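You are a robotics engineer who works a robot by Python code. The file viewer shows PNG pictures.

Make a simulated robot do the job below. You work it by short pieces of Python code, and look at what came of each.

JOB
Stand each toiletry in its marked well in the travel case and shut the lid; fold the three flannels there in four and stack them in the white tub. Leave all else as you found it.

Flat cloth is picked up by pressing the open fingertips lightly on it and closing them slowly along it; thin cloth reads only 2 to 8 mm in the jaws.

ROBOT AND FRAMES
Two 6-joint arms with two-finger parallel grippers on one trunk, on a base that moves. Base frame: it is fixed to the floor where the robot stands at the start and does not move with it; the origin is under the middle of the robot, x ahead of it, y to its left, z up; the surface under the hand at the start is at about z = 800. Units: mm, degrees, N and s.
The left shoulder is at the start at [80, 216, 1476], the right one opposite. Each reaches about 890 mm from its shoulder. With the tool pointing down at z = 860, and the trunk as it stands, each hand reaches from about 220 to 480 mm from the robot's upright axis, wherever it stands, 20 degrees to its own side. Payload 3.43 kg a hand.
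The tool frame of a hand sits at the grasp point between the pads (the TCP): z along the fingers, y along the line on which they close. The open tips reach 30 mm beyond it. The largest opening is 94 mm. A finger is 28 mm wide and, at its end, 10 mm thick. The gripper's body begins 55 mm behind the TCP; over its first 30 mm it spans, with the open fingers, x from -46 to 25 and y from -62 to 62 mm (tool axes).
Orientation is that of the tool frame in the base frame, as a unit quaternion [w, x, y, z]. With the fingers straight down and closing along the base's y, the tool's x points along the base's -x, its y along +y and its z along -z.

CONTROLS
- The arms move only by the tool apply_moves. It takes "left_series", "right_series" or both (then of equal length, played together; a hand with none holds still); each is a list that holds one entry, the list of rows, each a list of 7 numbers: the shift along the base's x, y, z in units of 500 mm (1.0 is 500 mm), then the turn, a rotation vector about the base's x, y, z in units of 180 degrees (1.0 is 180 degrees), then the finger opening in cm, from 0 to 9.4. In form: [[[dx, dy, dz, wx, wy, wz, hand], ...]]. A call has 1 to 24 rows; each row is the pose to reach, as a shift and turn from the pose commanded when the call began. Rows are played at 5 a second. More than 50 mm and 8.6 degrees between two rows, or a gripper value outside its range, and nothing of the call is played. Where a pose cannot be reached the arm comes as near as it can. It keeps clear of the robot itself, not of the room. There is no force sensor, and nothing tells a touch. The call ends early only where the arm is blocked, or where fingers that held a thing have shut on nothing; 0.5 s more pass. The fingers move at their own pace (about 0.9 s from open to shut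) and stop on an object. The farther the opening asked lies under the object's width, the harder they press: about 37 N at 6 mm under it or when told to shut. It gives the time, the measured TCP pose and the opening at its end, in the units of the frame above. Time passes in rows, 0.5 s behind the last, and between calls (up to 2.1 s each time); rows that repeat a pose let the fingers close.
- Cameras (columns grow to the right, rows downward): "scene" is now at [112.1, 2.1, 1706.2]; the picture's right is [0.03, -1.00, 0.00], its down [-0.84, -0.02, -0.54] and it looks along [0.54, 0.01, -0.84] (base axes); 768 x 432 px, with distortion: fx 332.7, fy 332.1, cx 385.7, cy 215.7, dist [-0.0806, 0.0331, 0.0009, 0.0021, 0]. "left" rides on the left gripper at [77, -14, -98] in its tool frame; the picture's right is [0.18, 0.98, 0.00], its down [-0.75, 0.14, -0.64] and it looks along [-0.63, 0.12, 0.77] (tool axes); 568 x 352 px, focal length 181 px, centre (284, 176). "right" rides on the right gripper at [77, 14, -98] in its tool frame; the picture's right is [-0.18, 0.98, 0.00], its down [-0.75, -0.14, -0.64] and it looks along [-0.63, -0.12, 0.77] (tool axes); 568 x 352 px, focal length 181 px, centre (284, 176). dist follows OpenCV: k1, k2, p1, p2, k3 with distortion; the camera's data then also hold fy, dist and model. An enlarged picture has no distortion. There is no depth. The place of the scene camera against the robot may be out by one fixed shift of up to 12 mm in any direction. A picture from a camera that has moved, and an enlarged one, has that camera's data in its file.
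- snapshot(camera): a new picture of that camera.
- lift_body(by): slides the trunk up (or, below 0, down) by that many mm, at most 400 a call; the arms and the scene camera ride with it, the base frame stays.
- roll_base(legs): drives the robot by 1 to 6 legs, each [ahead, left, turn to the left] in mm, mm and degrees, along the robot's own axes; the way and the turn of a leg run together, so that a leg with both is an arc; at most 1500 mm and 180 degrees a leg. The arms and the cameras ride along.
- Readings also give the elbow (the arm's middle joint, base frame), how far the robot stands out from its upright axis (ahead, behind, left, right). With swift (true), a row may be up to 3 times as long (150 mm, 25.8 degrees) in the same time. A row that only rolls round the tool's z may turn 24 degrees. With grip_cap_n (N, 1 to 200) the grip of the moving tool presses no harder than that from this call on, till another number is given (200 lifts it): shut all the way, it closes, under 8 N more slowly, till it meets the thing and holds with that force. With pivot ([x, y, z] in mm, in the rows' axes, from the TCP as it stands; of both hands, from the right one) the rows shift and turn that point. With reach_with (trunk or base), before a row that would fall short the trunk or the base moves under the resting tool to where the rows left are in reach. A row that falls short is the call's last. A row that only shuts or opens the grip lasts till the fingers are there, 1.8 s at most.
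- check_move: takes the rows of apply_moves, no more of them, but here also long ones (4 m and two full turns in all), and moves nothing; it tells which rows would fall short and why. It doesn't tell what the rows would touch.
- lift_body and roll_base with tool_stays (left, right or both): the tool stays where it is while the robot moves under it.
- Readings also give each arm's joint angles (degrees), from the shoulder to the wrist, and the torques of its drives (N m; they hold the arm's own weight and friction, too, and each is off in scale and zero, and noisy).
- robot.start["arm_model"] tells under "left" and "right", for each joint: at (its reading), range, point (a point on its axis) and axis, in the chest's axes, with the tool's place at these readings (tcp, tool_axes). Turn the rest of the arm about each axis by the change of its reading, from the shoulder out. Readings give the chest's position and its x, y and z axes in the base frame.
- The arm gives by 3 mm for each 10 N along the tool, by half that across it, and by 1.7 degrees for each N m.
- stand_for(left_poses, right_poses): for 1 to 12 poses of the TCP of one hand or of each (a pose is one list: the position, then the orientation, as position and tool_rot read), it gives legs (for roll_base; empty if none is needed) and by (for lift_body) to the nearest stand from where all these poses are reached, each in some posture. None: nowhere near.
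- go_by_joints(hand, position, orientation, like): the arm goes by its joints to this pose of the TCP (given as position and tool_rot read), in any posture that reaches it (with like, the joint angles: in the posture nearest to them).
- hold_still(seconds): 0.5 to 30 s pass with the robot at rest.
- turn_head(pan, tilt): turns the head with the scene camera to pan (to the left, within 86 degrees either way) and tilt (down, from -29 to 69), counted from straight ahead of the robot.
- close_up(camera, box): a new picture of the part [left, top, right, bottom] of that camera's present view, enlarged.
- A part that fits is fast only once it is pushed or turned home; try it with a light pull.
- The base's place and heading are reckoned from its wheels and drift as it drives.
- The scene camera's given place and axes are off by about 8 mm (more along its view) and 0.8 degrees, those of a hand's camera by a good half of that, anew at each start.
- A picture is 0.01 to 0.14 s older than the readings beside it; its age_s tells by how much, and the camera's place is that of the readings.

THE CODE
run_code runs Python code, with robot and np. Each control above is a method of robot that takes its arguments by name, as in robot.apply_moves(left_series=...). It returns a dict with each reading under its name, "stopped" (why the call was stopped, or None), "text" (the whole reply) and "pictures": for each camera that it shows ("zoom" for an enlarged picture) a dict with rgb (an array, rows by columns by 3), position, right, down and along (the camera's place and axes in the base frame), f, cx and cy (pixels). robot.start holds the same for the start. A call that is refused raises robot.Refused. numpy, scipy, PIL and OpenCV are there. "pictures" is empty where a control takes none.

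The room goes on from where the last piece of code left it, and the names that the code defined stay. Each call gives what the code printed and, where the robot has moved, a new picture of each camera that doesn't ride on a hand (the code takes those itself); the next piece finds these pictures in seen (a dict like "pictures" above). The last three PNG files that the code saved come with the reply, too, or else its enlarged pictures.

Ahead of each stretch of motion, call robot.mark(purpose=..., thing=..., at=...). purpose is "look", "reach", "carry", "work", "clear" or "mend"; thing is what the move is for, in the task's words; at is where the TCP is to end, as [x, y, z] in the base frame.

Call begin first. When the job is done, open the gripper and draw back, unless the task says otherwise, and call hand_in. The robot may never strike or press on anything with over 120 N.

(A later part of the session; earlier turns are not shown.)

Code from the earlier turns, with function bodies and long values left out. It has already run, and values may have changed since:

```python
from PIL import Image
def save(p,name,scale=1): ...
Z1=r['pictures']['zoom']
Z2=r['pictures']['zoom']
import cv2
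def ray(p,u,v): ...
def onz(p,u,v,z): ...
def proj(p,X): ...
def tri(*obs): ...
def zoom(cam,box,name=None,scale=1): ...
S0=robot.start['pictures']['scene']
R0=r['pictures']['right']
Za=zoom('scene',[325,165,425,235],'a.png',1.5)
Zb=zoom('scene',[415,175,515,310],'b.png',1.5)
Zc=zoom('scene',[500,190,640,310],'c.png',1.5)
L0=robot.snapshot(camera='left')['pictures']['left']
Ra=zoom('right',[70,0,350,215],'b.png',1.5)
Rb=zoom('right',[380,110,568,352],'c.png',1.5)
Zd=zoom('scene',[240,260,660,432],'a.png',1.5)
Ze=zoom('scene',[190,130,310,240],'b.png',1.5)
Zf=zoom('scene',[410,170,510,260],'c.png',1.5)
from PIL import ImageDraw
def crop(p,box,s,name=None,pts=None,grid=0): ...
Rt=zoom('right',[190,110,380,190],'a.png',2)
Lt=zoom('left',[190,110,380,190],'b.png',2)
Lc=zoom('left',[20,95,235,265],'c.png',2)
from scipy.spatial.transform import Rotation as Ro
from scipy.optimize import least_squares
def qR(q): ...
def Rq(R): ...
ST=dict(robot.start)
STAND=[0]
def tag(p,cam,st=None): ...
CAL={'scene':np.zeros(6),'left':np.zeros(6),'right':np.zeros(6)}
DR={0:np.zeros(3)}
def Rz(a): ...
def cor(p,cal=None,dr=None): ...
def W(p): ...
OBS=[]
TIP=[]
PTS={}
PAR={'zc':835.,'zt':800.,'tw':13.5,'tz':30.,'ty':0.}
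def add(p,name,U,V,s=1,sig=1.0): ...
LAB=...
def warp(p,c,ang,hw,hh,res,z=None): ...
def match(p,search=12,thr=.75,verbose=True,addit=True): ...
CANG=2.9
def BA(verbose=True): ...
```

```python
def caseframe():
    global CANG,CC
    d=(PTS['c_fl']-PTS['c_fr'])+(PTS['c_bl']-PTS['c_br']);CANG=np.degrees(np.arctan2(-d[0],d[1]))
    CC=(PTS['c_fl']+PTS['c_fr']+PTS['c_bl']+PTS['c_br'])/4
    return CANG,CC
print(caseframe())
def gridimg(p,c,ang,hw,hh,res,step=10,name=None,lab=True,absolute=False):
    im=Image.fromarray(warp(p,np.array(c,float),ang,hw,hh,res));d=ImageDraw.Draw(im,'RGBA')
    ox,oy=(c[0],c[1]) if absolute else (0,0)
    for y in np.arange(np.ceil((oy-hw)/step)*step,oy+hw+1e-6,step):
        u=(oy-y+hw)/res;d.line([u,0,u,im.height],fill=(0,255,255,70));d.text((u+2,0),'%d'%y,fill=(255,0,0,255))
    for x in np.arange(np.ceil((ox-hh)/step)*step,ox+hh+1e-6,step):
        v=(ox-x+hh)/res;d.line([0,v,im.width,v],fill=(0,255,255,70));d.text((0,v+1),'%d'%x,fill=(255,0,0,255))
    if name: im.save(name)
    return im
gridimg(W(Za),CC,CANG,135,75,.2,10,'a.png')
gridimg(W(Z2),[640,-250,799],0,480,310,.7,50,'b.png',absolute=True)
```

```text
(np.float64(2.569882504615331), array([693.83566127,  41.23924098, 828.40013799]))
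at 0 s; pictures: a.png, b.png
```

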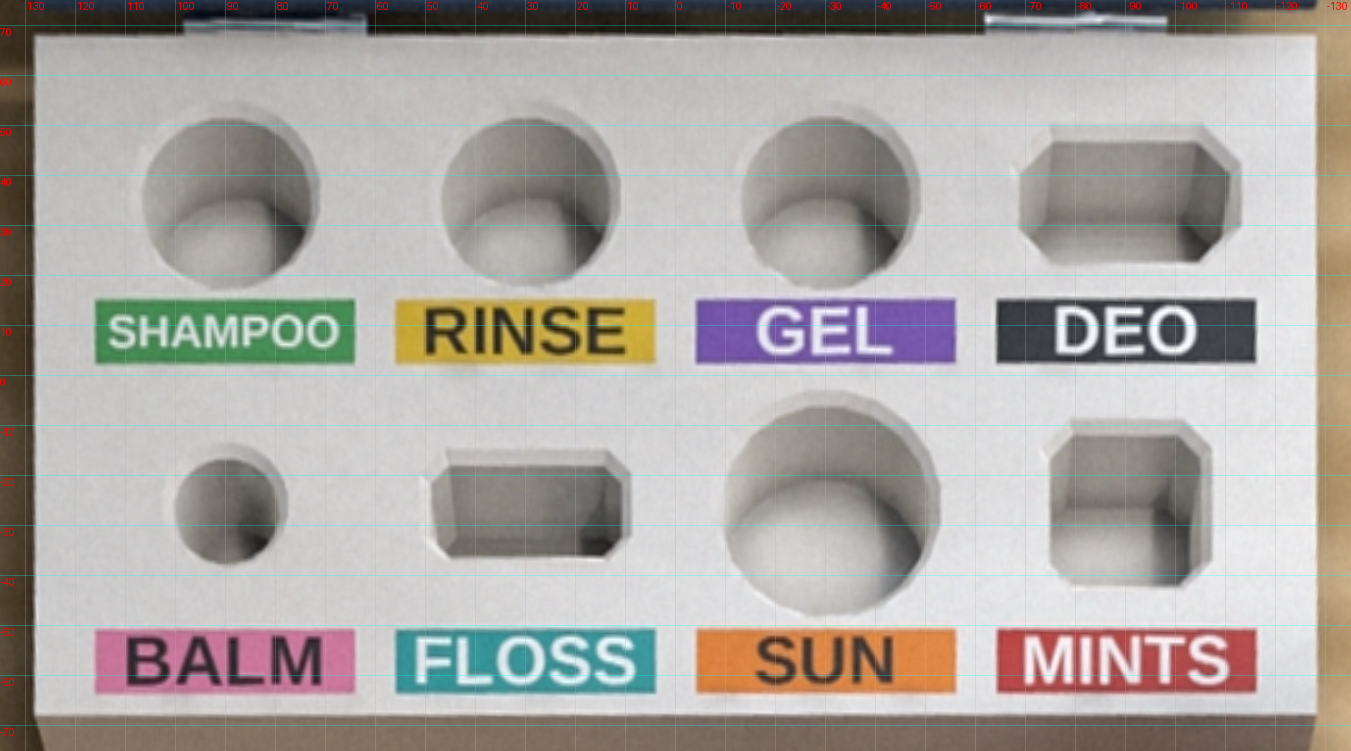

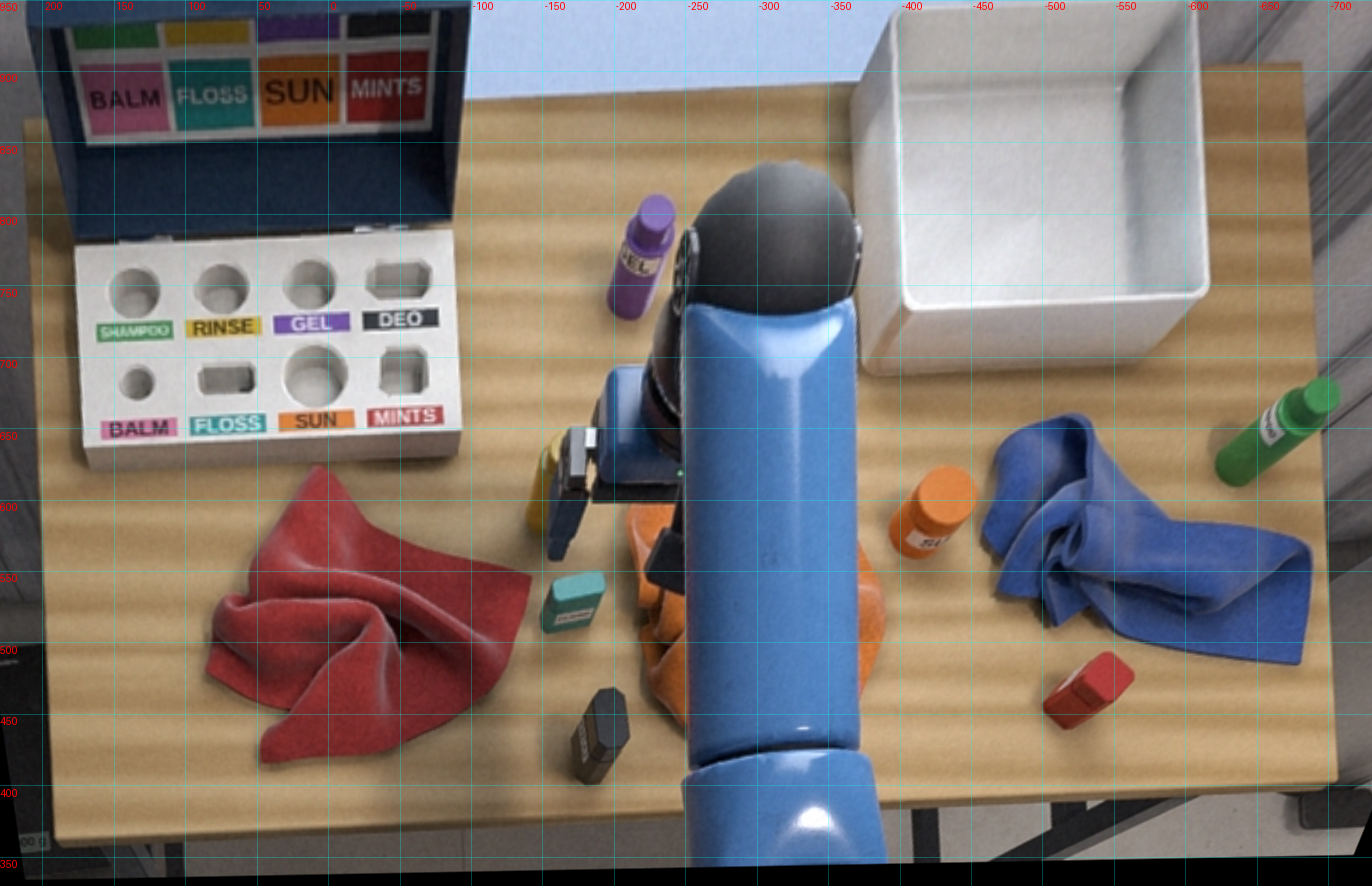

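```python
WELL=dict(shampoo=(36,90),rinse=(36,30),gel=(36,-30),deo=(36,-90),balm=(-25.7,90),floss=(-25.7,30),sun=(-25.7,-30),mints=(-25.7,-90))
def well(n): return CC+Rz(CANG)@np.r_[WELL[n],0]
def tocase(X): return Rz(-CANG)@(np.array(X)-CC)
def look(cam,X,size,name=None,scale=1):
    """enlarged picture around the world point X, size mm wide"""
    full=tag(robot.snapshot(camera=cam)['pictures'][cam],cam);c=W(full)
    u,v=proj(c,X)[0];dep=(np.array(X)-c['position'])@c['along']
    H,Wd=full['rgb'].shape[:2];hw=max(size/2*full['f']/dep,Wd/12.5);hh=hw*H/Wd
    box=[max(0,u-hw),max(0,v-hh),min(Wd,u+hw),min(H,v+hh)]
    return tag(zoom(cam,box,name,scale),cam)
Zl=look('scene',[800,40,920],300,'a.png',1.5)
X,e=tri((W(Z1),545,95),(W(Lc),139/2,589/2));print('rim top right',X.round(),e,tocase(X).round(1))
X,e=tri((W(Z1),537,45),(W(Lc),262/2,643/2));print('outer top right',X.round(),e,tocase(X).round(1))
X,e=tri((W(Za),929/1.5,205/1.5),(W(Lc),371/2,341/2));print('rim bottom right',X.round(),e,tocase(X).round(1))
X,e=tri((W(Z1),414,59),(W(Lc),400/2,668/2));print('handle',X.round(),e,tocase(X).round(1))
OBJ=dict(shampoo=[625,-635],rinse=[590,-150],gel=[738,-208],deo=[420,-183],balm=[450,-350],floss=[515,-165],sun=[580,-412],mints=[460,-517])
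V={n:[] for n in OBJ}
def tiles(l,name,cols=4,s=4):
    ims=[]
    for p,X,size in l:
        c=W(p);u,v=proj(c,X)[0];h=size/2*p['f']/((np.array(X)-c['position'])@c['along'])
        ims.append(Image.fromarray(p.get('ov',p['rgb'])).crop((int(u-h),int(v-h),int(u+h),int(v+h))).resize((340,340),Image.BICUBIC))
    rows=(len(ims)+cols-1)//cols;im=Image.new('RGB',(340*cols,340*rows))
    for i,m in enumerate(ims): im.paste(m,(340*(i%cols),340*(i//cols)))
    im.save(name)
l=[]
for n in OBJ:
    if n in('balm','rinse'):continue
    p=look('scene',OBJ[n]+[835],200);V[n].append(p);l.append((p,OBJ[n]+[835],110))
for n in('balm','rinse','floss','sun'):
    p=look('right',OBJ[n]+[830],150);V[n].append(p);l.append((p,OBJ[n]+[830],130))
tiles(l,'b.png')
```

```text
rim top right [796. -83. 963.] [0.2, 0.2] [  96.8 -128.9  134.2]
outer top right [860. -79. 952.] [0.4, 0.4] [ 160.2 -127.9  123.6]
rim bottom right [772. -83. 831.] [0.3, 0.3] [  72.1 -128.     2.9]
handle [817.  17. 977.] [0.5, 0.5] [122.  -30.2 148.4]
at 0 s; pictures: a.png, b.png
```

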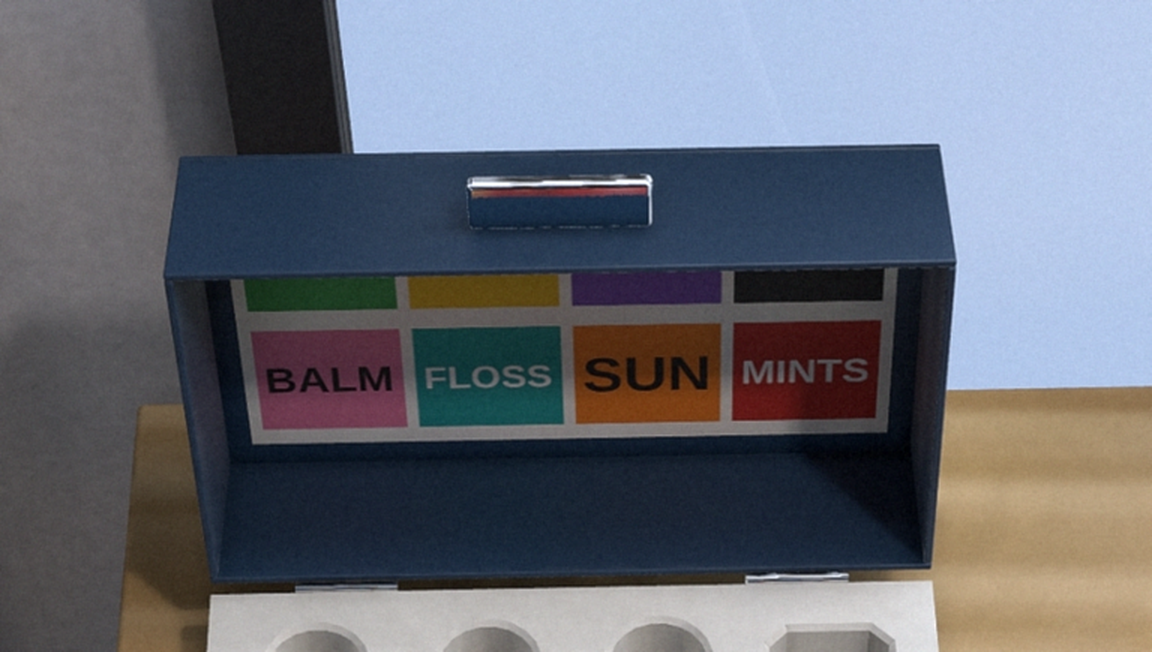

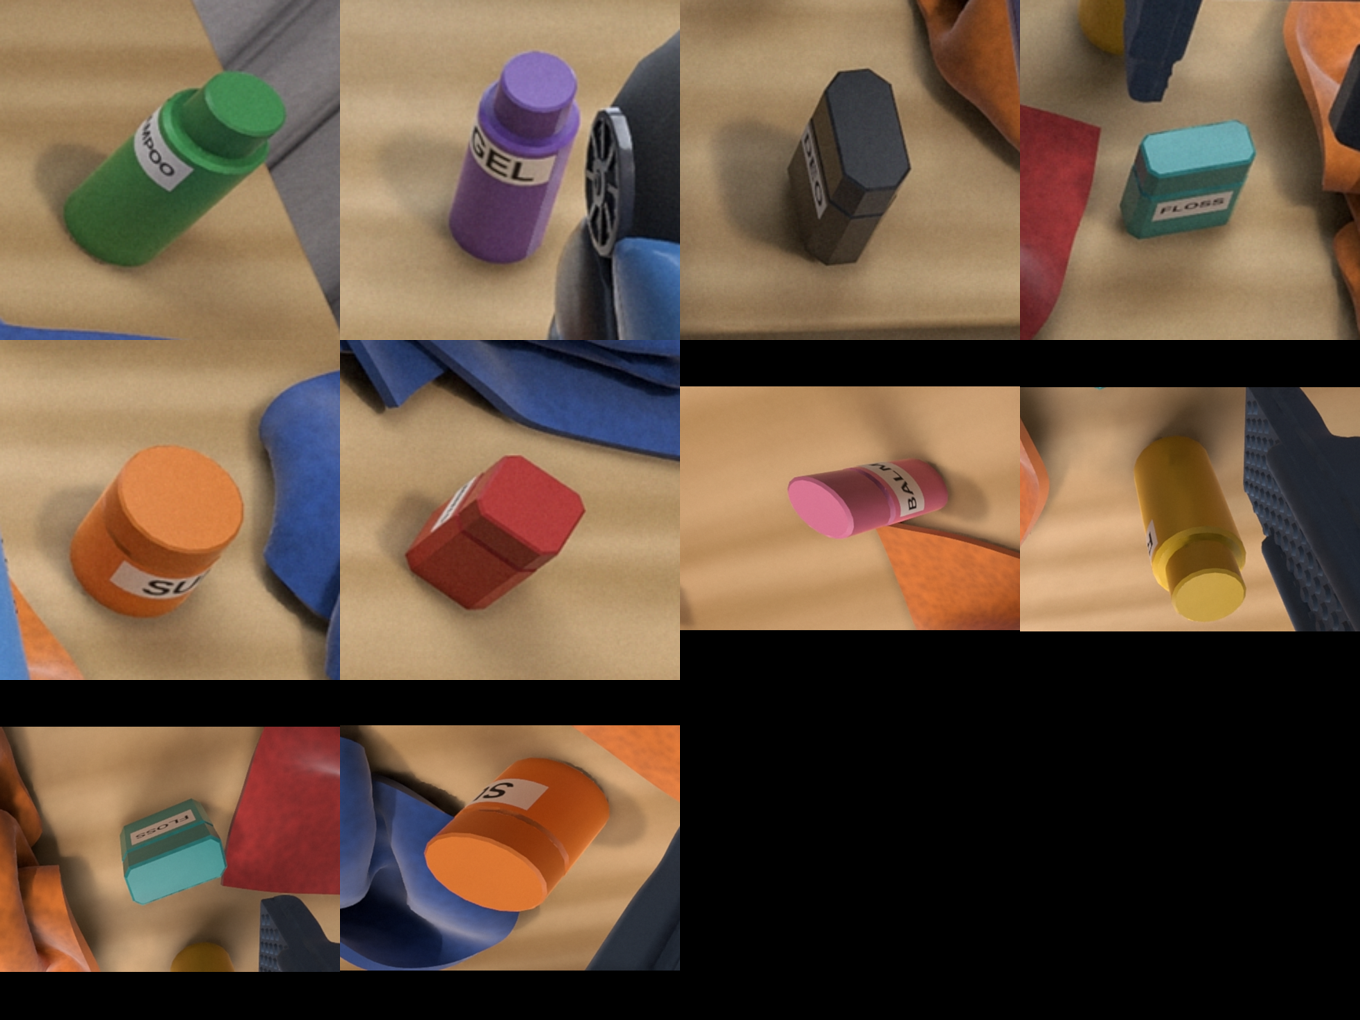

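```python
from scipy.ndimage import map_coordinates
from scipy.spatial import ConvexHull
# models: x,y,yaw,h,a,b   round: a=diameter ; box: a along the object's y, b along its x
M={'shampoo':dict(k='bottle',x=625,y=-635,yaw=0,h=84,a=30,b=22,hb=67),'rinse':dict(k='bottle',x=590,y=-152,yaw=0,h=84,a=30,b=22,hb=67),
 'gel':dict(k='bottle',x=741,y=-210,yaw=0,h=84,a=30,b=22,hb=67),'deo':dict(k='box',x=420,y=-183,yaw=98,h=66,a=38.5,b=21,c=5.5),
 'balm':dict(k='cyl',x=452,y=-345,yaw=0,h=62,a=18),'floss':dict(k='box',x=516,y=-165,yaw=9,h=49,a=35,b=15,c=3),
 'sun':dict(k='cyl',x=579,y=-413,yaw=0,h=42,a=38),'mints':dict(k='box',x=457,y=-517,yaw=-35,h=52,a=27,b=27,c=4)}
def ring(d,n=32):
    t=np.arange(n)*2*np.pi/n;return np.c_[np.cos(t),np.sin(t)]*d/2
def parts(m):
    if m['k']=='bottle': L=[(ring(m['a']),1,m['hb']),(ring(m['b']),m['hb'],m['h']-.5)]
    elif m['k']=='cyl': L=[(ring(m['a']),1,m['h']-.5)]
    else:
        a,b,c=m['a']/2,m['b']/2,m['c']
        L=[(np.array([(b,a-c),(b-c,a),(-b+c,a),(-b,a-c),(-b,-a+c),(-b+c,-a),(b-c,-a),(b,-a+c)]),.5,m['h']-.5)]
    return L
def place(m,X):
    R=Rz(m['yaw'])
    if 'tx' in m: R=Ro.from_rotvec(np.radians([m['tx'],m['ty'],0])).as_matrix()@R
    return X@R.T+[m['x'],m['y'],m.get('z',PAR['zt'])]
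def edges(m,c,step=1.5,zmin=None):
    """points of the object's frame on its outline and top rim, with normals in the picture"""
    P=[];N=[];H=[]
    PL=parts(m)
    for o,z0,z1 in PL:
        X=np.r_[np.c_[o,np.full(len(o),z0)],np.c_[o,np.full(len(o),z1)]];uv=proj(c,place(m,X));h=ConvexHull(uv);H.append(h)
    for i,(o,z0,z1) in enumerate(PL):
        n=len(o);X=np.r_[np.c_[o,np.full(n,z0)],np.c_[o,np.full(n,z1)]];uv=H[i].points;v=H[i].vertices
        E={(v[j],v[(j+1)%len(v)]) for j in range(len(v))}
        if i==len(PL)-1: E|={(n+j,n+(j+1)%n) for j in range(n) if (n+(j+1)%n,n+j) not in E}
        for a,b in sorted(E):
            k=max(1,int(np.linalg.norm(X[a]-X[b])/step));t=(np.arange(k)+.5)/k;d=uv[b]-uv[a];nn=np.array([d[1],-d[0]])/np.linalg.norm(d)
            for s in t:
                w=uv[a]+s*d
                if len(PL)>1 and (H[1-i].equations@np.r_[w,1]).max()<0 and (i==0): continue
                if len(PL)>1 and i==1 and a<n and b<n: continue
                P.append((i,a,b,s));N.append(nn)
    return P,np.array(N)
def epts(m,P):
    XS=[np.r_[np.c_[o,np.full(len(o),z0)],np.c_[o,np.full(len(o),z1)]] for o,z0,z1 in parts(m)]
    return place(m,np.array([XS[i][a]*(1-s)+XS[i][b]*s for i,a,b,s in P]))
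def fit(m,views,free,rngs=(5,3,2,1.2,1.2),C=None,prior=None):
    m=dict(m);C=C or W;m0=dict(m)
    labs=[cv2.GaussianBlur(cv2.cvtColor(p['rgb'],cv2.COLOR_RGB2LAB).astype('f4')*np.float32([.7,1.5,1.5]),(0,0),1.) for p in views]
    for rng in rngs:
        D=[]
        for p,L in zip(views,labs):
            c=C(p);P,N=edges(m,c);X=epts(m,P);uv=proj(c,X);ppm=p['f']/((X-c['position'])@c['along']).mean()
            s=np.linspace(-rng,rng,41)*ppm;Q=uv[:,None]+N[:,None]*s[None,:,None]-.5;e=max(1.,.25*ppm)
            g=np.sqrt(sum((map_coordinates(L[...,k],[(Q+e*N[:,None])[...,1],(Q+e*N[:,None])[...,0]],order=1,mode='nearest')-map_coordinates(L[...,k],[(Q-e*N[:,None])[...,1],(Q-e*N[:,None])[...,0]],order=1,mode='nearest'))**2 for k in range(3)))
            j=(g*np.exp(-.5*(s/s[-1])**2)).argmax(1);w=np.clip(g[np.arange(len(j)),j]/12,0,1)
            w*=(uv[:,0]>2)&(uv[:,1]>2)&(uv[:,0]<L.shape[1]-2)&(uv[:,1]<L.shape[0]-2)
            if 'mask' in p: w*=map_coordinates(p['mask'].astype('f4'),[uv[:,1],uv[:,0]],order=0,mode='nearest')
            D.append((c,P,N,uv+N*s[j][:,None],w,ppm))
        def res(x):
            mm=dict(m,**dict(zip(free,x)))
            r=[((proj(c,epts(mm,P))-T)*N).sum(1)*w/ppm for c,P,N,T,w,ppm in D]
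            return np.r_[np.concatenate(r),[(mm[k]-m0[k])*(prior or {}).get(k,.03) for k in free]]
        s=least_squares(res,[m[k] for k in free],loss='cauchy',f_scale=max(.3,rng/4));m.update(dict(zip(free,s.x)))
    m['err']=float(np.median(np.abs(s.fun)))
    for p in views:
        c=C(p);ov=p['rgb'].copy();P,N=edges(m,c,2.5)
        for u,v in proj(c,epts(m,P)): cv2.circle(ov,(int((u-.5)*8),int((v-.5)*8)),4,(255,255,255),-1,cv2.LINE_AA,3)
        p['ov']=ov
    return m
def show(m): return {k:(round(float(v),2) if not isinstance(v,str) else v) for k,v in m.items()}
FREE={'bottle':['x','y','h','a','b','hb'],'cyl':['x','y','h','a'],'box':['x','y','yaw','h','a','b','c']}
l=[]
for n in M:
    m=fit(M[n],V[n],['x','y'],(7,5,3));M[n]=fit(m,V[n],FREE[m['k']],(3,2,1.2,1.2));print(n,show(M[n]))
    for p in V[n]: l.append((p,[M[n]['x'],M[n]['y'],835],100))
tiles(l,'b.png')
```

```text
shampoo {'k': 'bottle', 'x': 624.25, 'y': -634.3, 'yaw': 0.0, 'h': 79.96, 'a': 31.47, 'b': 23.73, 'hb': 63.34, 'err': 0.06}
rinse {'k': 'bottle', 'x': 590.03, 'y': -152.58, 'yaw': 0.0, 'h': 78.33, 'a': 31.57, 'b': 23.74, 'hb': 61.82, 'err': 0.06}
gel {'k': 'bottle', 'x': 741.28, 'y': -209.82, 'yaw': 0.0, 'h': 79.62, 'a': 31.58, 'b': 23.54, 'hb': 62.81, 'err': 0.06}
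deo {'k': 'box', 'x': 419.49, 'y': -180.84, 'yaw': 99.87, 'h': 77.61, 'a': 38.17, 'b': 21.12, 'c': 5.45, 'err': 0.12}
balm {'k': 'cyl', 'x': 447.73, 'y': -350.57, 'yaw': 0.0, 'h': 60.53, 'a': 19.83, 'err': 0.07}
floss {'k': 'box', 'x': 516.25, 'y': -165.28, 'yaw': 11.29, 'h': 51.67, 'a': 34.97, 'b': 14.16, 'c': 1.77, 'err': 0.11}
sun {'k': 'cyl', 'x': 579.47, 'y': -411.68, 'yaw': 0.0, 'h': 45.32, 'a': 39.87, 'err': 0.23}
mints {'k': 'box', 'x': 456.09, 'y': -515.41, 'yaw': -40.87, 'h': 51.24, 'a': 27.67, 'b': 27.48, 'c': 3.76, 'err': 0.08}
at 0 s; pictures: b.png
```

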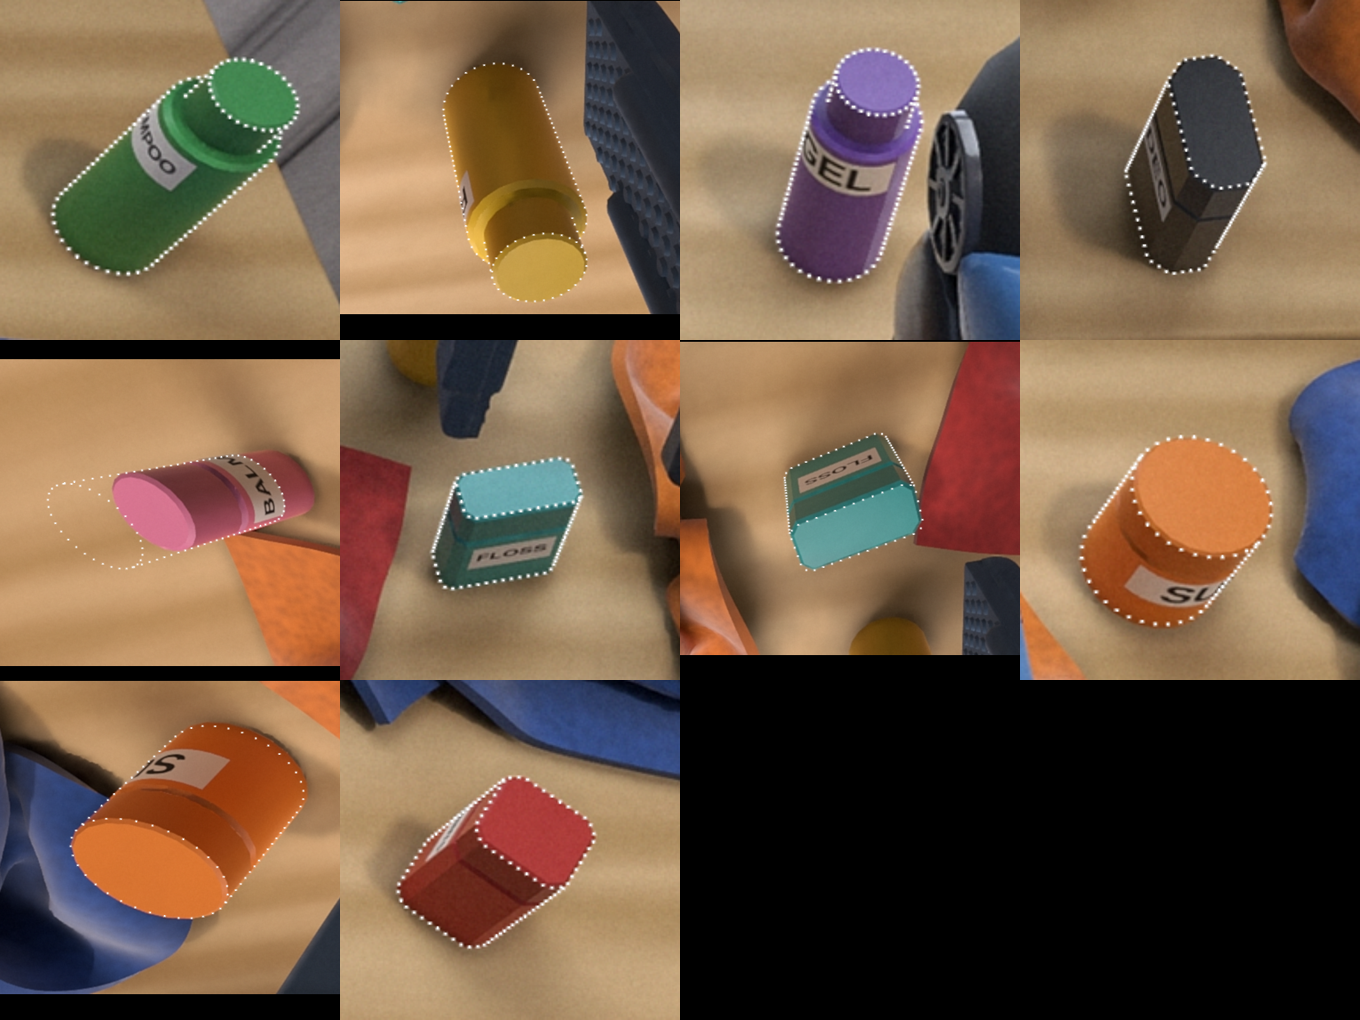

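```python
M['balm'].update(x=451,y=-338,a=19.5);M['balm']=fit(M['balm'],V['balm'],FREE['cyl'],(5,3,2,1.2));print(show(M['balm']))
from scipy.spatial.transform import Slerp
RD=Ro.from_quat([0,1,0,0])
def ori(yaw=0,tilt=0,roll=0): return Ro.from_euler('z',yaw,degrees=True)*Ro.from_euler('y',-tilt,degrees=True)*Ro.from_euler('x',roll,degrees=True)*RD
BASE={0:np.array([0,0,0.])}
def w2o(X,R=None):
    d=DR[STAND[0]];b=np.r_[ST['robot x, y, heading'][:2],0];Xo=Rz(-d[2])@(np.array(X,float)-b-np.r_[d[:2],0])+b
    return Xo if R is None else (Xo,Ro.from_euler('z',-d[2],degrees=True)*R)
def o2w(X,R=None):
    d=DR[STAND[0]];b=np.r_[ST['robot x, y, heading'][:2],0];Xw=Rz(d[2])@(np.array(X,float)-b)+b+np.r_[d[:2],0]
    return Xw if R is None else (Xw,Ro.from_euler('z',d[2],degrees=True)*R)
CMD={};GRIP={'left':94.,'right':94.}
def sync(hs=('left','right')):
    for h in hs: CMD[h]=(np.array(ST[h+'_position'],float),qR(ST[h+'_tool_rot']))
sync()
def upd(r):
    ST.update({k:v for k,v in r.items() if k not in('pictures','text')})
    if r.get('stopped'): print('STOPPED',r['stopped'])
def pose(h): return o2w(ST[h+'_position'],qR(ST[h+'_tool_rot']))
def cmd(h): return o2w(*CMD[h])
def status():
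    for h in('left','right'):
        X,R=pose(h);e=np.array(ST[h+'_position'])-CMD[h][0];a=np.degrees((qR(ST[h+'_tool_rot'])*CMD[h][1].inv()).as_rotvec())
        print(h,X.round(1),'err',e.round(1),a.round(1),'w',ST[h+'_width'],'j',ST[h+'_joint angles'])
    print('t',ST['t'],'chest',ST['chest position'])
def plan(way,v=45,w=8.,blend=25,ease=(True,True)):
    """way: {hand:[(X,R,grip[,v]),...]} in the world, same count for both hands. The grip of a waypoint is ordered on the way to it."""
    hs=list(way);n=len(way[hs[0]])
    K={h:[cmd(h)+(GRIP[h],)] for h in hs}
    for h in hs:
        for q in way[h]:
            K[h].append((K[h][-1][0] if q[0] is None else np.array(q[0],float),K[h][-1][1] if q[1] is None else q[1],K[h][-1][2] if len(q)<3 or q[2] is None else q[2]))
    T=[0.]
    for i in range(n):
        vv=min([way[h][i][3] for h in hs if len(way[h][i])>3] or [v])
        c=max(max(np.linalg.norm(K[h][i+1][0]-K[h][i][0])/vv,np.degrees((K[h][i+1][1]*K[h][i][1].inv()).magnitude())/w) for h in hs)
        T.append(T[-1]+max(c,.3))
    T=np.array(T);e0,e1=(.6*ease[0],.8*ease[1]);N=max(1,int(np.ceil(T[-1]+(e0+e1 if T[-1]>1.2 else 0))))
    sp=np.ones(N)
    if N>2:
        if ease[0]: sp[0]=.5
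        if ease[1]: sp[-1]=.4
    while (sp/sp.sum()*T[-1]).max()>1.02: sp=np.insert(sp,1,1.)
    ts=np.minimum(np.cumsum(sp)/sp.sum()*T[-1],T[-1]);out={}
    for h in hs:
        P=np.array([k[0] for k in K[h]]);sl=Slerp(T,Ro.concatenate([k[1] for k in K[h]]))
        lin=lambda t:np.array([np.interp(t,T,P[:,j]) for j in range(3)])
        rows=[]
        for t in ts:
            X=lin(t)
            for i in range(1,n):
                la,lb=np.linalg.norm(P[i]-P[i-1]),np.linalg.norm(P[i+1]-P[i])
                if la<1e-6 or lb<1e-6: continue
                ta=(T[i]-T[i-1])*min(.45,blend/la);tb=(T[i+1]-T[i])*min(.45,blend/lb);tt=min(ta,tb)
                if T[i]-tt<t<T[i]+tt:
                    s=(t-T[i]+tt)/(2*tt);X=(1-s)**2*lin(T[i]-tt)+2*s*(1-s)*P[i]+s*s*lin(T[i]+tt)
            g=K[h][min(n,int(np.searchsorted(T,t-1e-9)))][2]
            rows.append((X,sl(t),g))
        out[h]=rows
    return out
def series(rows,h,base=None):
    P0,R0_=base or CMD[h];S=[]
    for X,R,g in rows:
        X,R=w2o(X,R);S.append([float(a) for a in np.r_[(X-P0)/500,(R*R0_.inv()).as_rotvec()/np.pi,g/10]])
    return [S]
def check(pl):
    n=len(next(iter(pl.values())));idx=np.unique(np.linspace(0,n-1,min(n,24)).round().astype(int))
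    r=robot.check_move(**{h+'_series':series([pl[h][i] for i in idx],h) for h in pl});return r['text']
def play(pl,**kw):
    n=len(next(iter(pl.values())));k=int(np.ceil(n/24));cuts=np.linspace(0,n,k+1).round().astype(int)
    for a,b in zip(cuts,cuts[1:]):
        r=robot.apply_moves(**{h+'_series':series(pl[h][a:b],h) for h in pl},**kw);upd(r)
        for h in pl: CMD[h]=w2o(*pl[h][b-1][:2]);GRIP[h]=pl[h][b-1][2]
        if r.get('stopped') or 'short' in r['text']:
            print(r['text']);sync(list(pl));return False
    return True
def join(*pls):
    return {h:sum([p[h] for p in pls],[]) for h in pls[0]}
def hold(pl,g=None,n=1):
    return {h:pl[h]+[(pl[h][-1][0],pl[h][-1][1],pl[h][-1][2] if g is None else (g[h] if isinstance(g,dict) else g))]*n for h in pl}
def grip(h,g,**kw):
    hs=[h] if isinstance(h,str) else h
    return play({k:[cmd(k)+(g,)] for k in hs},**kw)
def go(way,kw=None,chk=True,**k):
    pl=plan(way,**k)
    if chk:
        t=check(pl)
        if not OKTXT(t): print('NOT MOVED:',t);return False
    return play(pl,**(kw or {}))
def mark(p,t,X): robot.mark(purpose=p,thing=t,at=[round(float(a),1) for a in w2o(X)])
m=M['floss'];G=np.array([m['x'],m['y'],859.])
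pl=plan({'right':[(G+[0,0,35],ori(m['yaw']),55),(G,None,None,20)]})
print(len(pl['right']),check(pl))
print(check(plan({'right':[([900,-200,900],None)]})))
for uv in [(205,535),(260,505),(320,490),(400,488),(470,492),(520,503),(585,545),(305,409),(255,308)]:
    print(uv,[onz(W(Zd),uv[0]/1.5,uv[1]/1.5,z).round()[:2] for z in(0,150,300,760)])
```

```text
{'k': 'cyl', 'x': 447.75, 'y': -338.19, 'yaw': 0.0, 'h': 54.8, 'a': 18.57, 'err': 0.12}
5 every row is in reach
right hand would fall short: row 4, 5, 6, 7, 8, 9, 10 (row 4: the arm is stretched; short by 7.0 mm and 0.0 degrees; no clear posture reaches the last pose from here; it does with the base 300.0 mm ahead and 0.0 to the left and the trunk moved by -150.0; with reach_with the robot looks for a place from which the rows are in reach)
(205, 535) [array([189., 323.]), array([183., 294.]), array([176., 265.]), array([155., 178.])]
(260, 505) [array([236., 234.]), array([225., 213.]), array([214., 192.]), array([181., 129.])]
(320, 490) [array([261., 132.]), array([248., 120.]), array([235., 108.]), array([195.,  72.])]
(400, 488) [array([267.,  -7.]), array([253.,  -7.]), array([240.,  -6.]), array([198.,  -5.])]
(470, 492) [array([ 263., -129.]), array([ 250., -118.]), array([ 236., -107.]), array([196., -72.])]
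(520, 503) [array([ 247., -215.]), array([ 235., -196.]), array([ 224., -178.]), array([ 187., -120.])]
(585, 545) [array([ 186., -322.]), array([ 180., -293.]), array([ 173., -265.]), array([ 154., -179.])]
(305, 409) [array([392., 168.]), array([368., 153.]), array([343., 138.]), array([268.,  92.])]
(255, 308) [array([573., 278.]), array([532., 254.]), array([492., 229.]), array([368., 153.])]
at 0 s; pictures: scene
```

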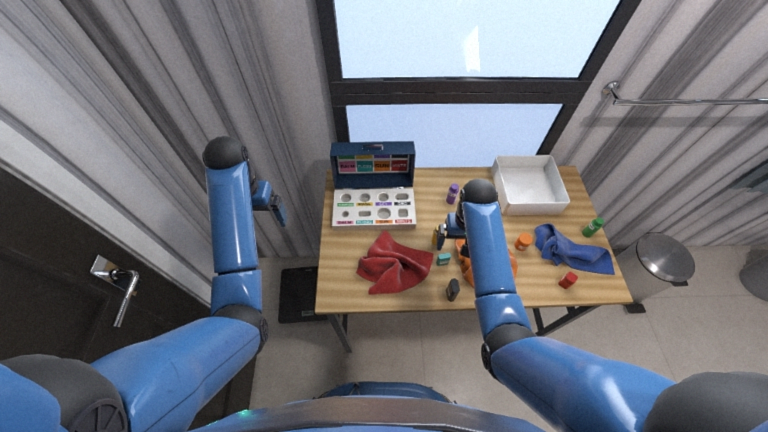

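```python
OKTXT=lambda t:'every row is in reach' in t and 'short' not in t
mark('reach','floss',G)
play(hold(pl,0),grip_cap_n=18);status()
mark('carry','floss',well('floss')+[0,0,34])
go({'right':[(G+[0,0,60],None),([520,-120,990],ori(CANG-8))]});status()
Hf=look('right',pose('right')[0]+[0,0,-35],160,'a.png',2)
```

```text
left [ 522.1  302.9 1038.6] err [ 0.1  0.  -0.3] [0. 0. 0.] w 94.1 j [11.2, 18.0, 0.0, 97.0, 0.0, -115.0, -11.2]
right [ 516.2 -165.   859. ] err [-0.1  0.3  0. ] [ 0.1  0.  -0. ] w 35.4 j [-6.5, 14.6, 0.0, 69.2, 0.1, -83.9, -4.8]
t 3.0 chest [0.2, 0.1, 1476.3]
left [ 522.1  302.8 1038.7] err [ 0.1 -0.1 -0.2] [0. 0. 0.] w 94.1 j [11.2, 18.0, 0.0, 97.0, 0.0, -115.0, -11.2]
right [ 519.3 -119.5  990.1] err [-0.7  0.5  0.1] [-0.1 -0.1 -0.3] w 35.2 j [-12.4, 15.9, 0.0, 91.1, -0.1, -106.9, 18.1]
t 4.5 chest [0.2, -0.1, 1476.3]
at 4 s; pictures: scene, a.png
```

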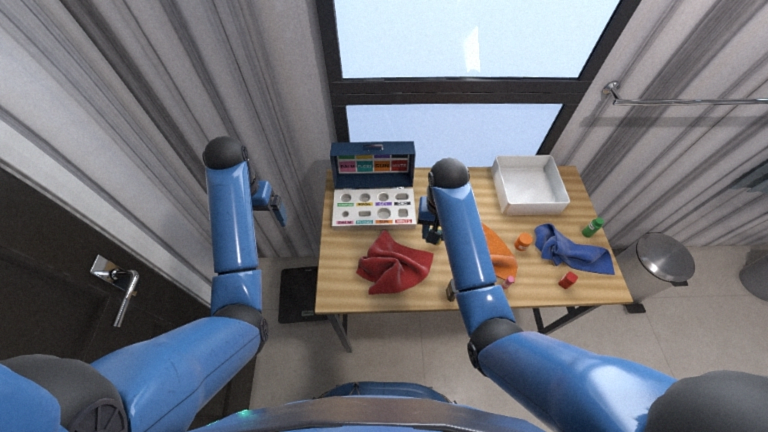

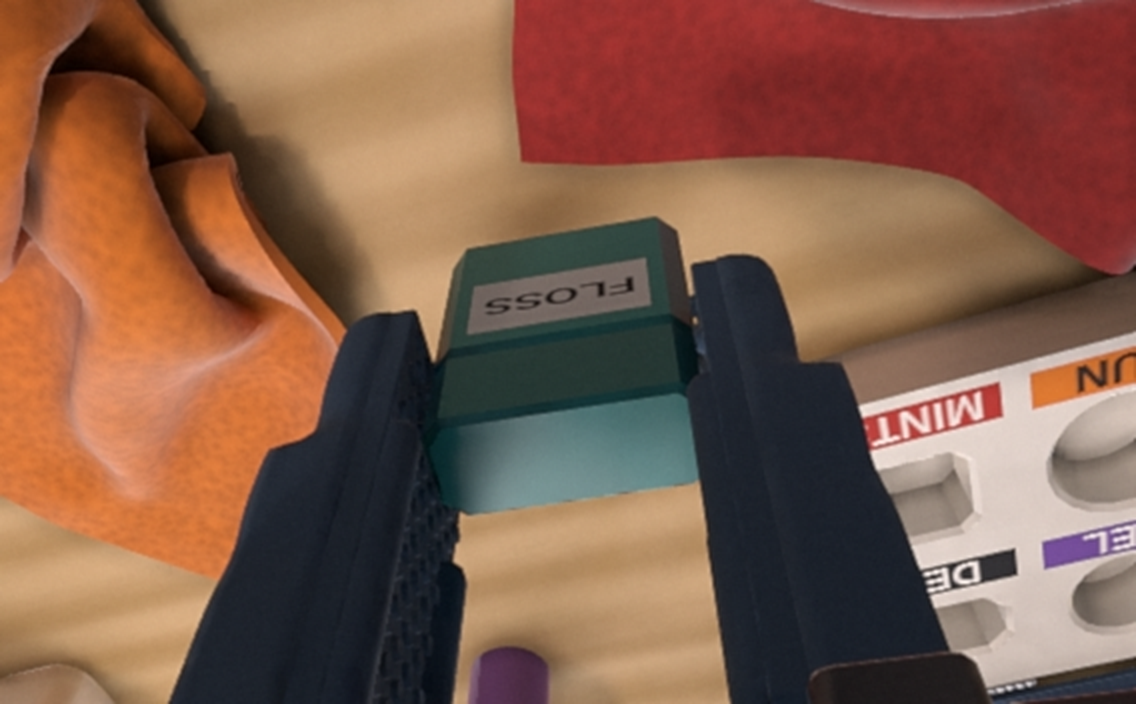

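```python
def inhand(n,h,views,Rg,Xg,free=('x','y','z','yaw','tx','ty'),m0=None):
    """the held object's pose now, from the grasp pose (Xg,Rg), refined in the pictures"""
    X,R=pose(h);m=dict(m0 or M[n]);D=R*Rg.inv();B=X+D.apply(np.array([m['x'],m['y'],PAR['zt']])-Xg)
    Ro_=D*Ro.from_euler('z',m['yaw'],degrees=True);up=Ro_.apply([0,0,1]);ax=np.cross([0,0,1],up)
    yaw=(Ro.from_rotvec(-ax)*Ro_).as_euler('zyx',degrees=True)[0]
    m.update(x=B[0],y=B[1],z=B[2],yaw=yaw,tx=np.degrees(ax[0]),ty=np.degrees(ax[1]));e=dict(m)
    fr=[k for k in free if k!='yaw' or m['k']=='box']
    m=fit(m,views,fr,(2.5,1.5,1.,1.),prior=dict(x=.1,y=.3,z=.5,yaw=.3,tx=.3,ty=.2))
    print(n,'expected',[round(float(e[k]),1) for k in free],'seen',[round(float(m[k]),1) for k in free],'err',round(m['err'],2))
    return m
def saveov(p,name,s=2): Image.fromarray(p['ov']).resize((int(p['ov'].shape[1]*s),int(p['ov'].shape[0]*s)),Image.BICUBIC).save(name)
Rg=ori(M['floss']['yaw'])
mh=inhand('floss','right',[Hf],Rg,G);saveov(Hf,'a.png')
p=look('right',CC,330);match(p,8)
pb=look('scene',[448,-338,830],200);V['balm'].append(pb);M['balm']=fit(M['balm'],V['balm'],FREE['cyl'],(3,2,1.2));print(show(M['balm']))
Xh,Rh=pose('right');INH=(Rh.inv().apply(np.array([mh['x'],mh['y'],mh['z']])-Xh));print(INH)
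r=robot.roll_base(legs=[[133,-98,8]],tool_stays='left');upd(r);print(r['text'])
STAND[0]=1;DR[1]=np.zeros(3)
r=robot.lift_body(by=-85);upd(r);sync();status();print(ST['robot x, y, heading'])
```

```text
floss expected [519.4, -119.6, 930.1, -5.7, -0.1, -0.1] seen [520.1, -120.1, 927.3, -6.1, -0.7, -0.4] err 0.13
{'shampoo': (0.99, [0.3, -0.5]), 'rinse': (0.98, [0.3, -0.5]), 'gel': (0.98, [0.5, -0.2]), 'deo': (0.48, [0.5, -0.2]), 'balm': (0.99, [0.0, -1.0]), 'floss': (0.98, [0.0, -0.7]), 'sun': (0.98, [0.0, -0.5]), 'mints': (0.44, [0.3, -0.2])}
{'k': 'cyl', 'x': 447.74, 'y': -340.75, 'yaw': 0.0, 'h': 52.26, 'a': 18.87, 'err': 0.2}
[-0.77354168 -0.43727769 62.7872472 ]
t: 5.7
left_position: [521.1, 303.6, 1038.4]
left_tool_rot: [0.0, 0.001, 1.0, -0.001]
left_width: 94.1
left_joint angles: [11.5, 17.2, 0.0, 98.1, 0.0, -115.3, -12.0]
left_joint torques: [-0.71, 14.8, -0.11, 7.21, 0.04, -0.02, -0.01]
left_elbow: [226.0, 240.0, 1141.0]
right_position: [527.7, -120.6, 990.7]
right_tool_rot: [0.002, 0.045, 0.999, -0.002]
right_width: 35.2
right_joint angles: [-12.4, 16.0, 0.0, 91.0, -0.1, -106.9, 17.9]
right_joint torques: [0.25, 13.33, 0.3, 7.1, -0.11, 0.07, 0.03]
right_elbow: [222.0, -191.0, 1138.0]
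trunk travel left (down, up): [-808.0, 32.0]
robot x, y, heading: [5.7, -3.7, 0.4]
stands out: [570.0, 340.0, 370.0, 310.0]
chest position: [6.6, -4.5, 1476.3]
chest axes: [[1.0, 0.0077, 0.001], [-0.0077, 1.0, -0.0011], [-0.001, 0.001, 1.0]]
head pan, tilt: [1.5, 57.3]
cut short: leg 1
left [522.7 302.1 953.4] err [0. 0. 0.] [0. 0. 0.] w 94.1 j [11.5, 17.2, 0.0, 98.1, 0.0, -115.3, -12.0]
right [ 529.7 -122.2  905.3] err [0. 0. 0.] [0. 0. 0.] w 35.2 j [-12.3, 16.0, 0.0, 90.9, -0.1, -106.8, 17.9]
t 7.2 chest [8.8, -6.2, 1391.7]
[6.0, -3.8, 0.4]
at 7 s; pictures: scene, a.png
```

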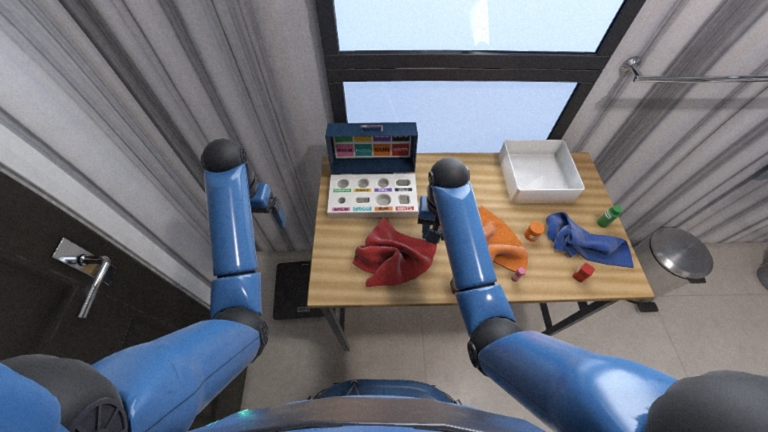

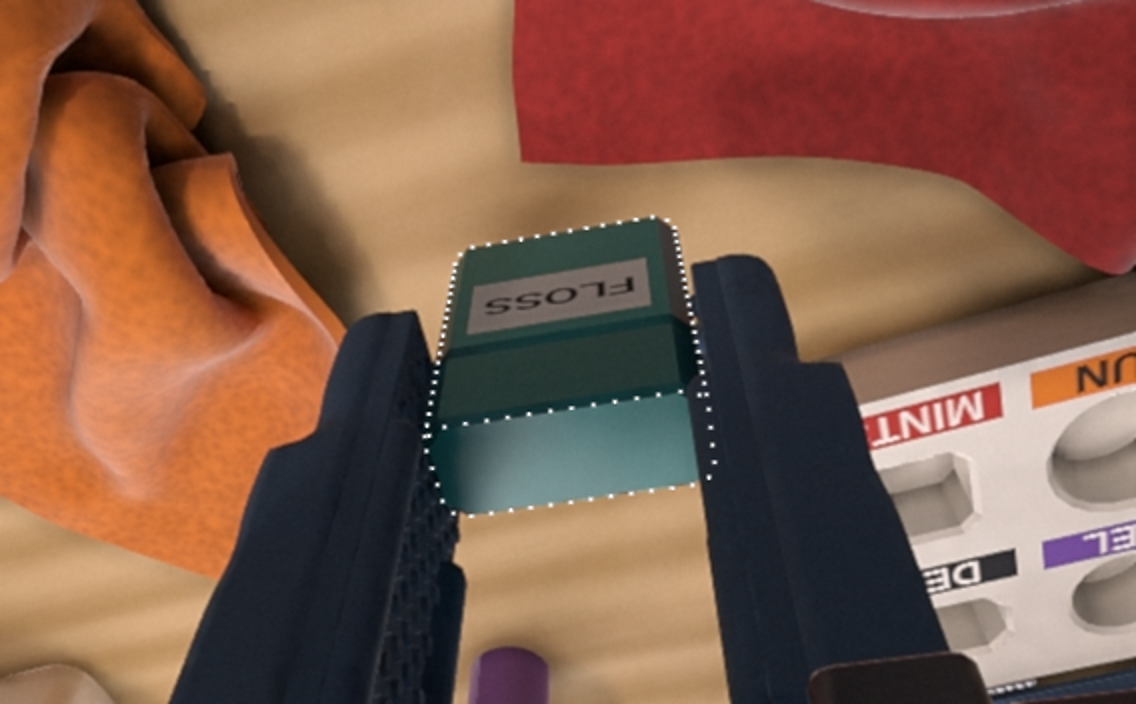

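```python
r=robot.roll_base(legs=[[128,-88,7.6]],tool_stays='right');upd(r);print(r['text']);sync();status()
Sc=look('scene',CC,330,'a.png',1.5);match(Sc,10)
Lc1=look('left',CC,330,'b.png',2);match(Lc1,10)
Rc1=look('right',CC,330,'c.png',2);match(Rc1,10)
```

```text
t: 10.8
left_position: [609.8, 287.7, 953.0]
left_tool_rot: [0.0, -0.064, 0.998, 0.0]
left_width: 94.1
left_joint angles: [11.5, 17.2, 0.0, 98.1, 0.0, -115.2, -12.0]
left_joint torques: [-0.39, 14.12, -0.33, 7.23, -0.04, -0.01, -0.05]
left_elbow: [324.0, 188.0, 1057.0]
right_position: [526.1, -123.1, 904.9]
right_tool_rot: [0.0, 0.048, 0.999, 0.001]
right_width: 35.2
right_joint angles: [-22.7, -3.7, 0.0, 115.3, 0.1, -111.5, 36.0]
right_joint torques: [-0.05, 7.58, 0.32, 6.44, 0.12, 0.0, -0.01]
right_elbow: [259.0, -280.0, 1028.0]
trunk travel left (down, up): [-723.0, 117.0]
robot x, y, heading: [140.9, -83.6, 7.8]
stands out: [560.0, 410.0, 370.0, 370.0]
chest position: [139.9, -84.3, 1391.7]
chest axes: [[0.9907, 0.136, -0.0004], [-0.136, 0.9907, 0.0002], [0.0004, -0.0002, 1.0]]
head pan, tilt: [1.5, 57.3]
left [609.8 287.7 953. ] err [0. 0. 0.] [0. 0. 0.] w 94.1 j [11.5, 17.2, 0.0, 98.1, 0.0, -115.2, -12.0]
right [ 526.1 -123.1  904.9] err [0. 0. 0.] [0. 0. 0.] w 35.2 j [-22.7, -3.7, 0.0, 115.3, 0.1, -111.5, 36.0]
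t 10.8 chest [139.9, -84.3, 1391.7]
{'shampoo': (0.99, [-0.0, 0.2]), 'rinse': (1.0, [-0.0, 0.2]), 'gel': (0.99, [0.0, 0.0]), 'deo': (1.0, [0.0, 0.0]), 'balm': (1.0, [-0.3, 0.2]), 'floss': (0.99, [-0.0, 0.2]), 'sun': (0.99, [-0.3, 0.2]), 'mints': (0.98, [0.0, 0.0])}
{'shampoo': (0.99, [-1.0, 1.0]), 'rinse': (0.99, [-0.8, 1.0]), 'gel': (0.98, [-0.8, 1.0]), 'balm': (0.99, [-1.1, 1.2]), 'floss': (0.98, [-0.8, 1.2]), 'sun': (0.28, [-1.1, 1.2])}
{'shampoo': (0.97, [-0.7, -0.0]), 'rinse': (0.98, [-0.5, 0.2]), 'gel': (0.14, [-0.5, 0.5]), 'deo': (0.19, [-7.0, 0.2]), 'balm': (0.39, [-1.2, -0.6]), 'floss': (0.98, [-1.0, -0.0]), 'sun': (0.99, [-1.0, 0.2]), 'mints': (0.49, [-0.8, 0.5])}
at 11 s; pictures: scene, a.png, b.png, c.png
```

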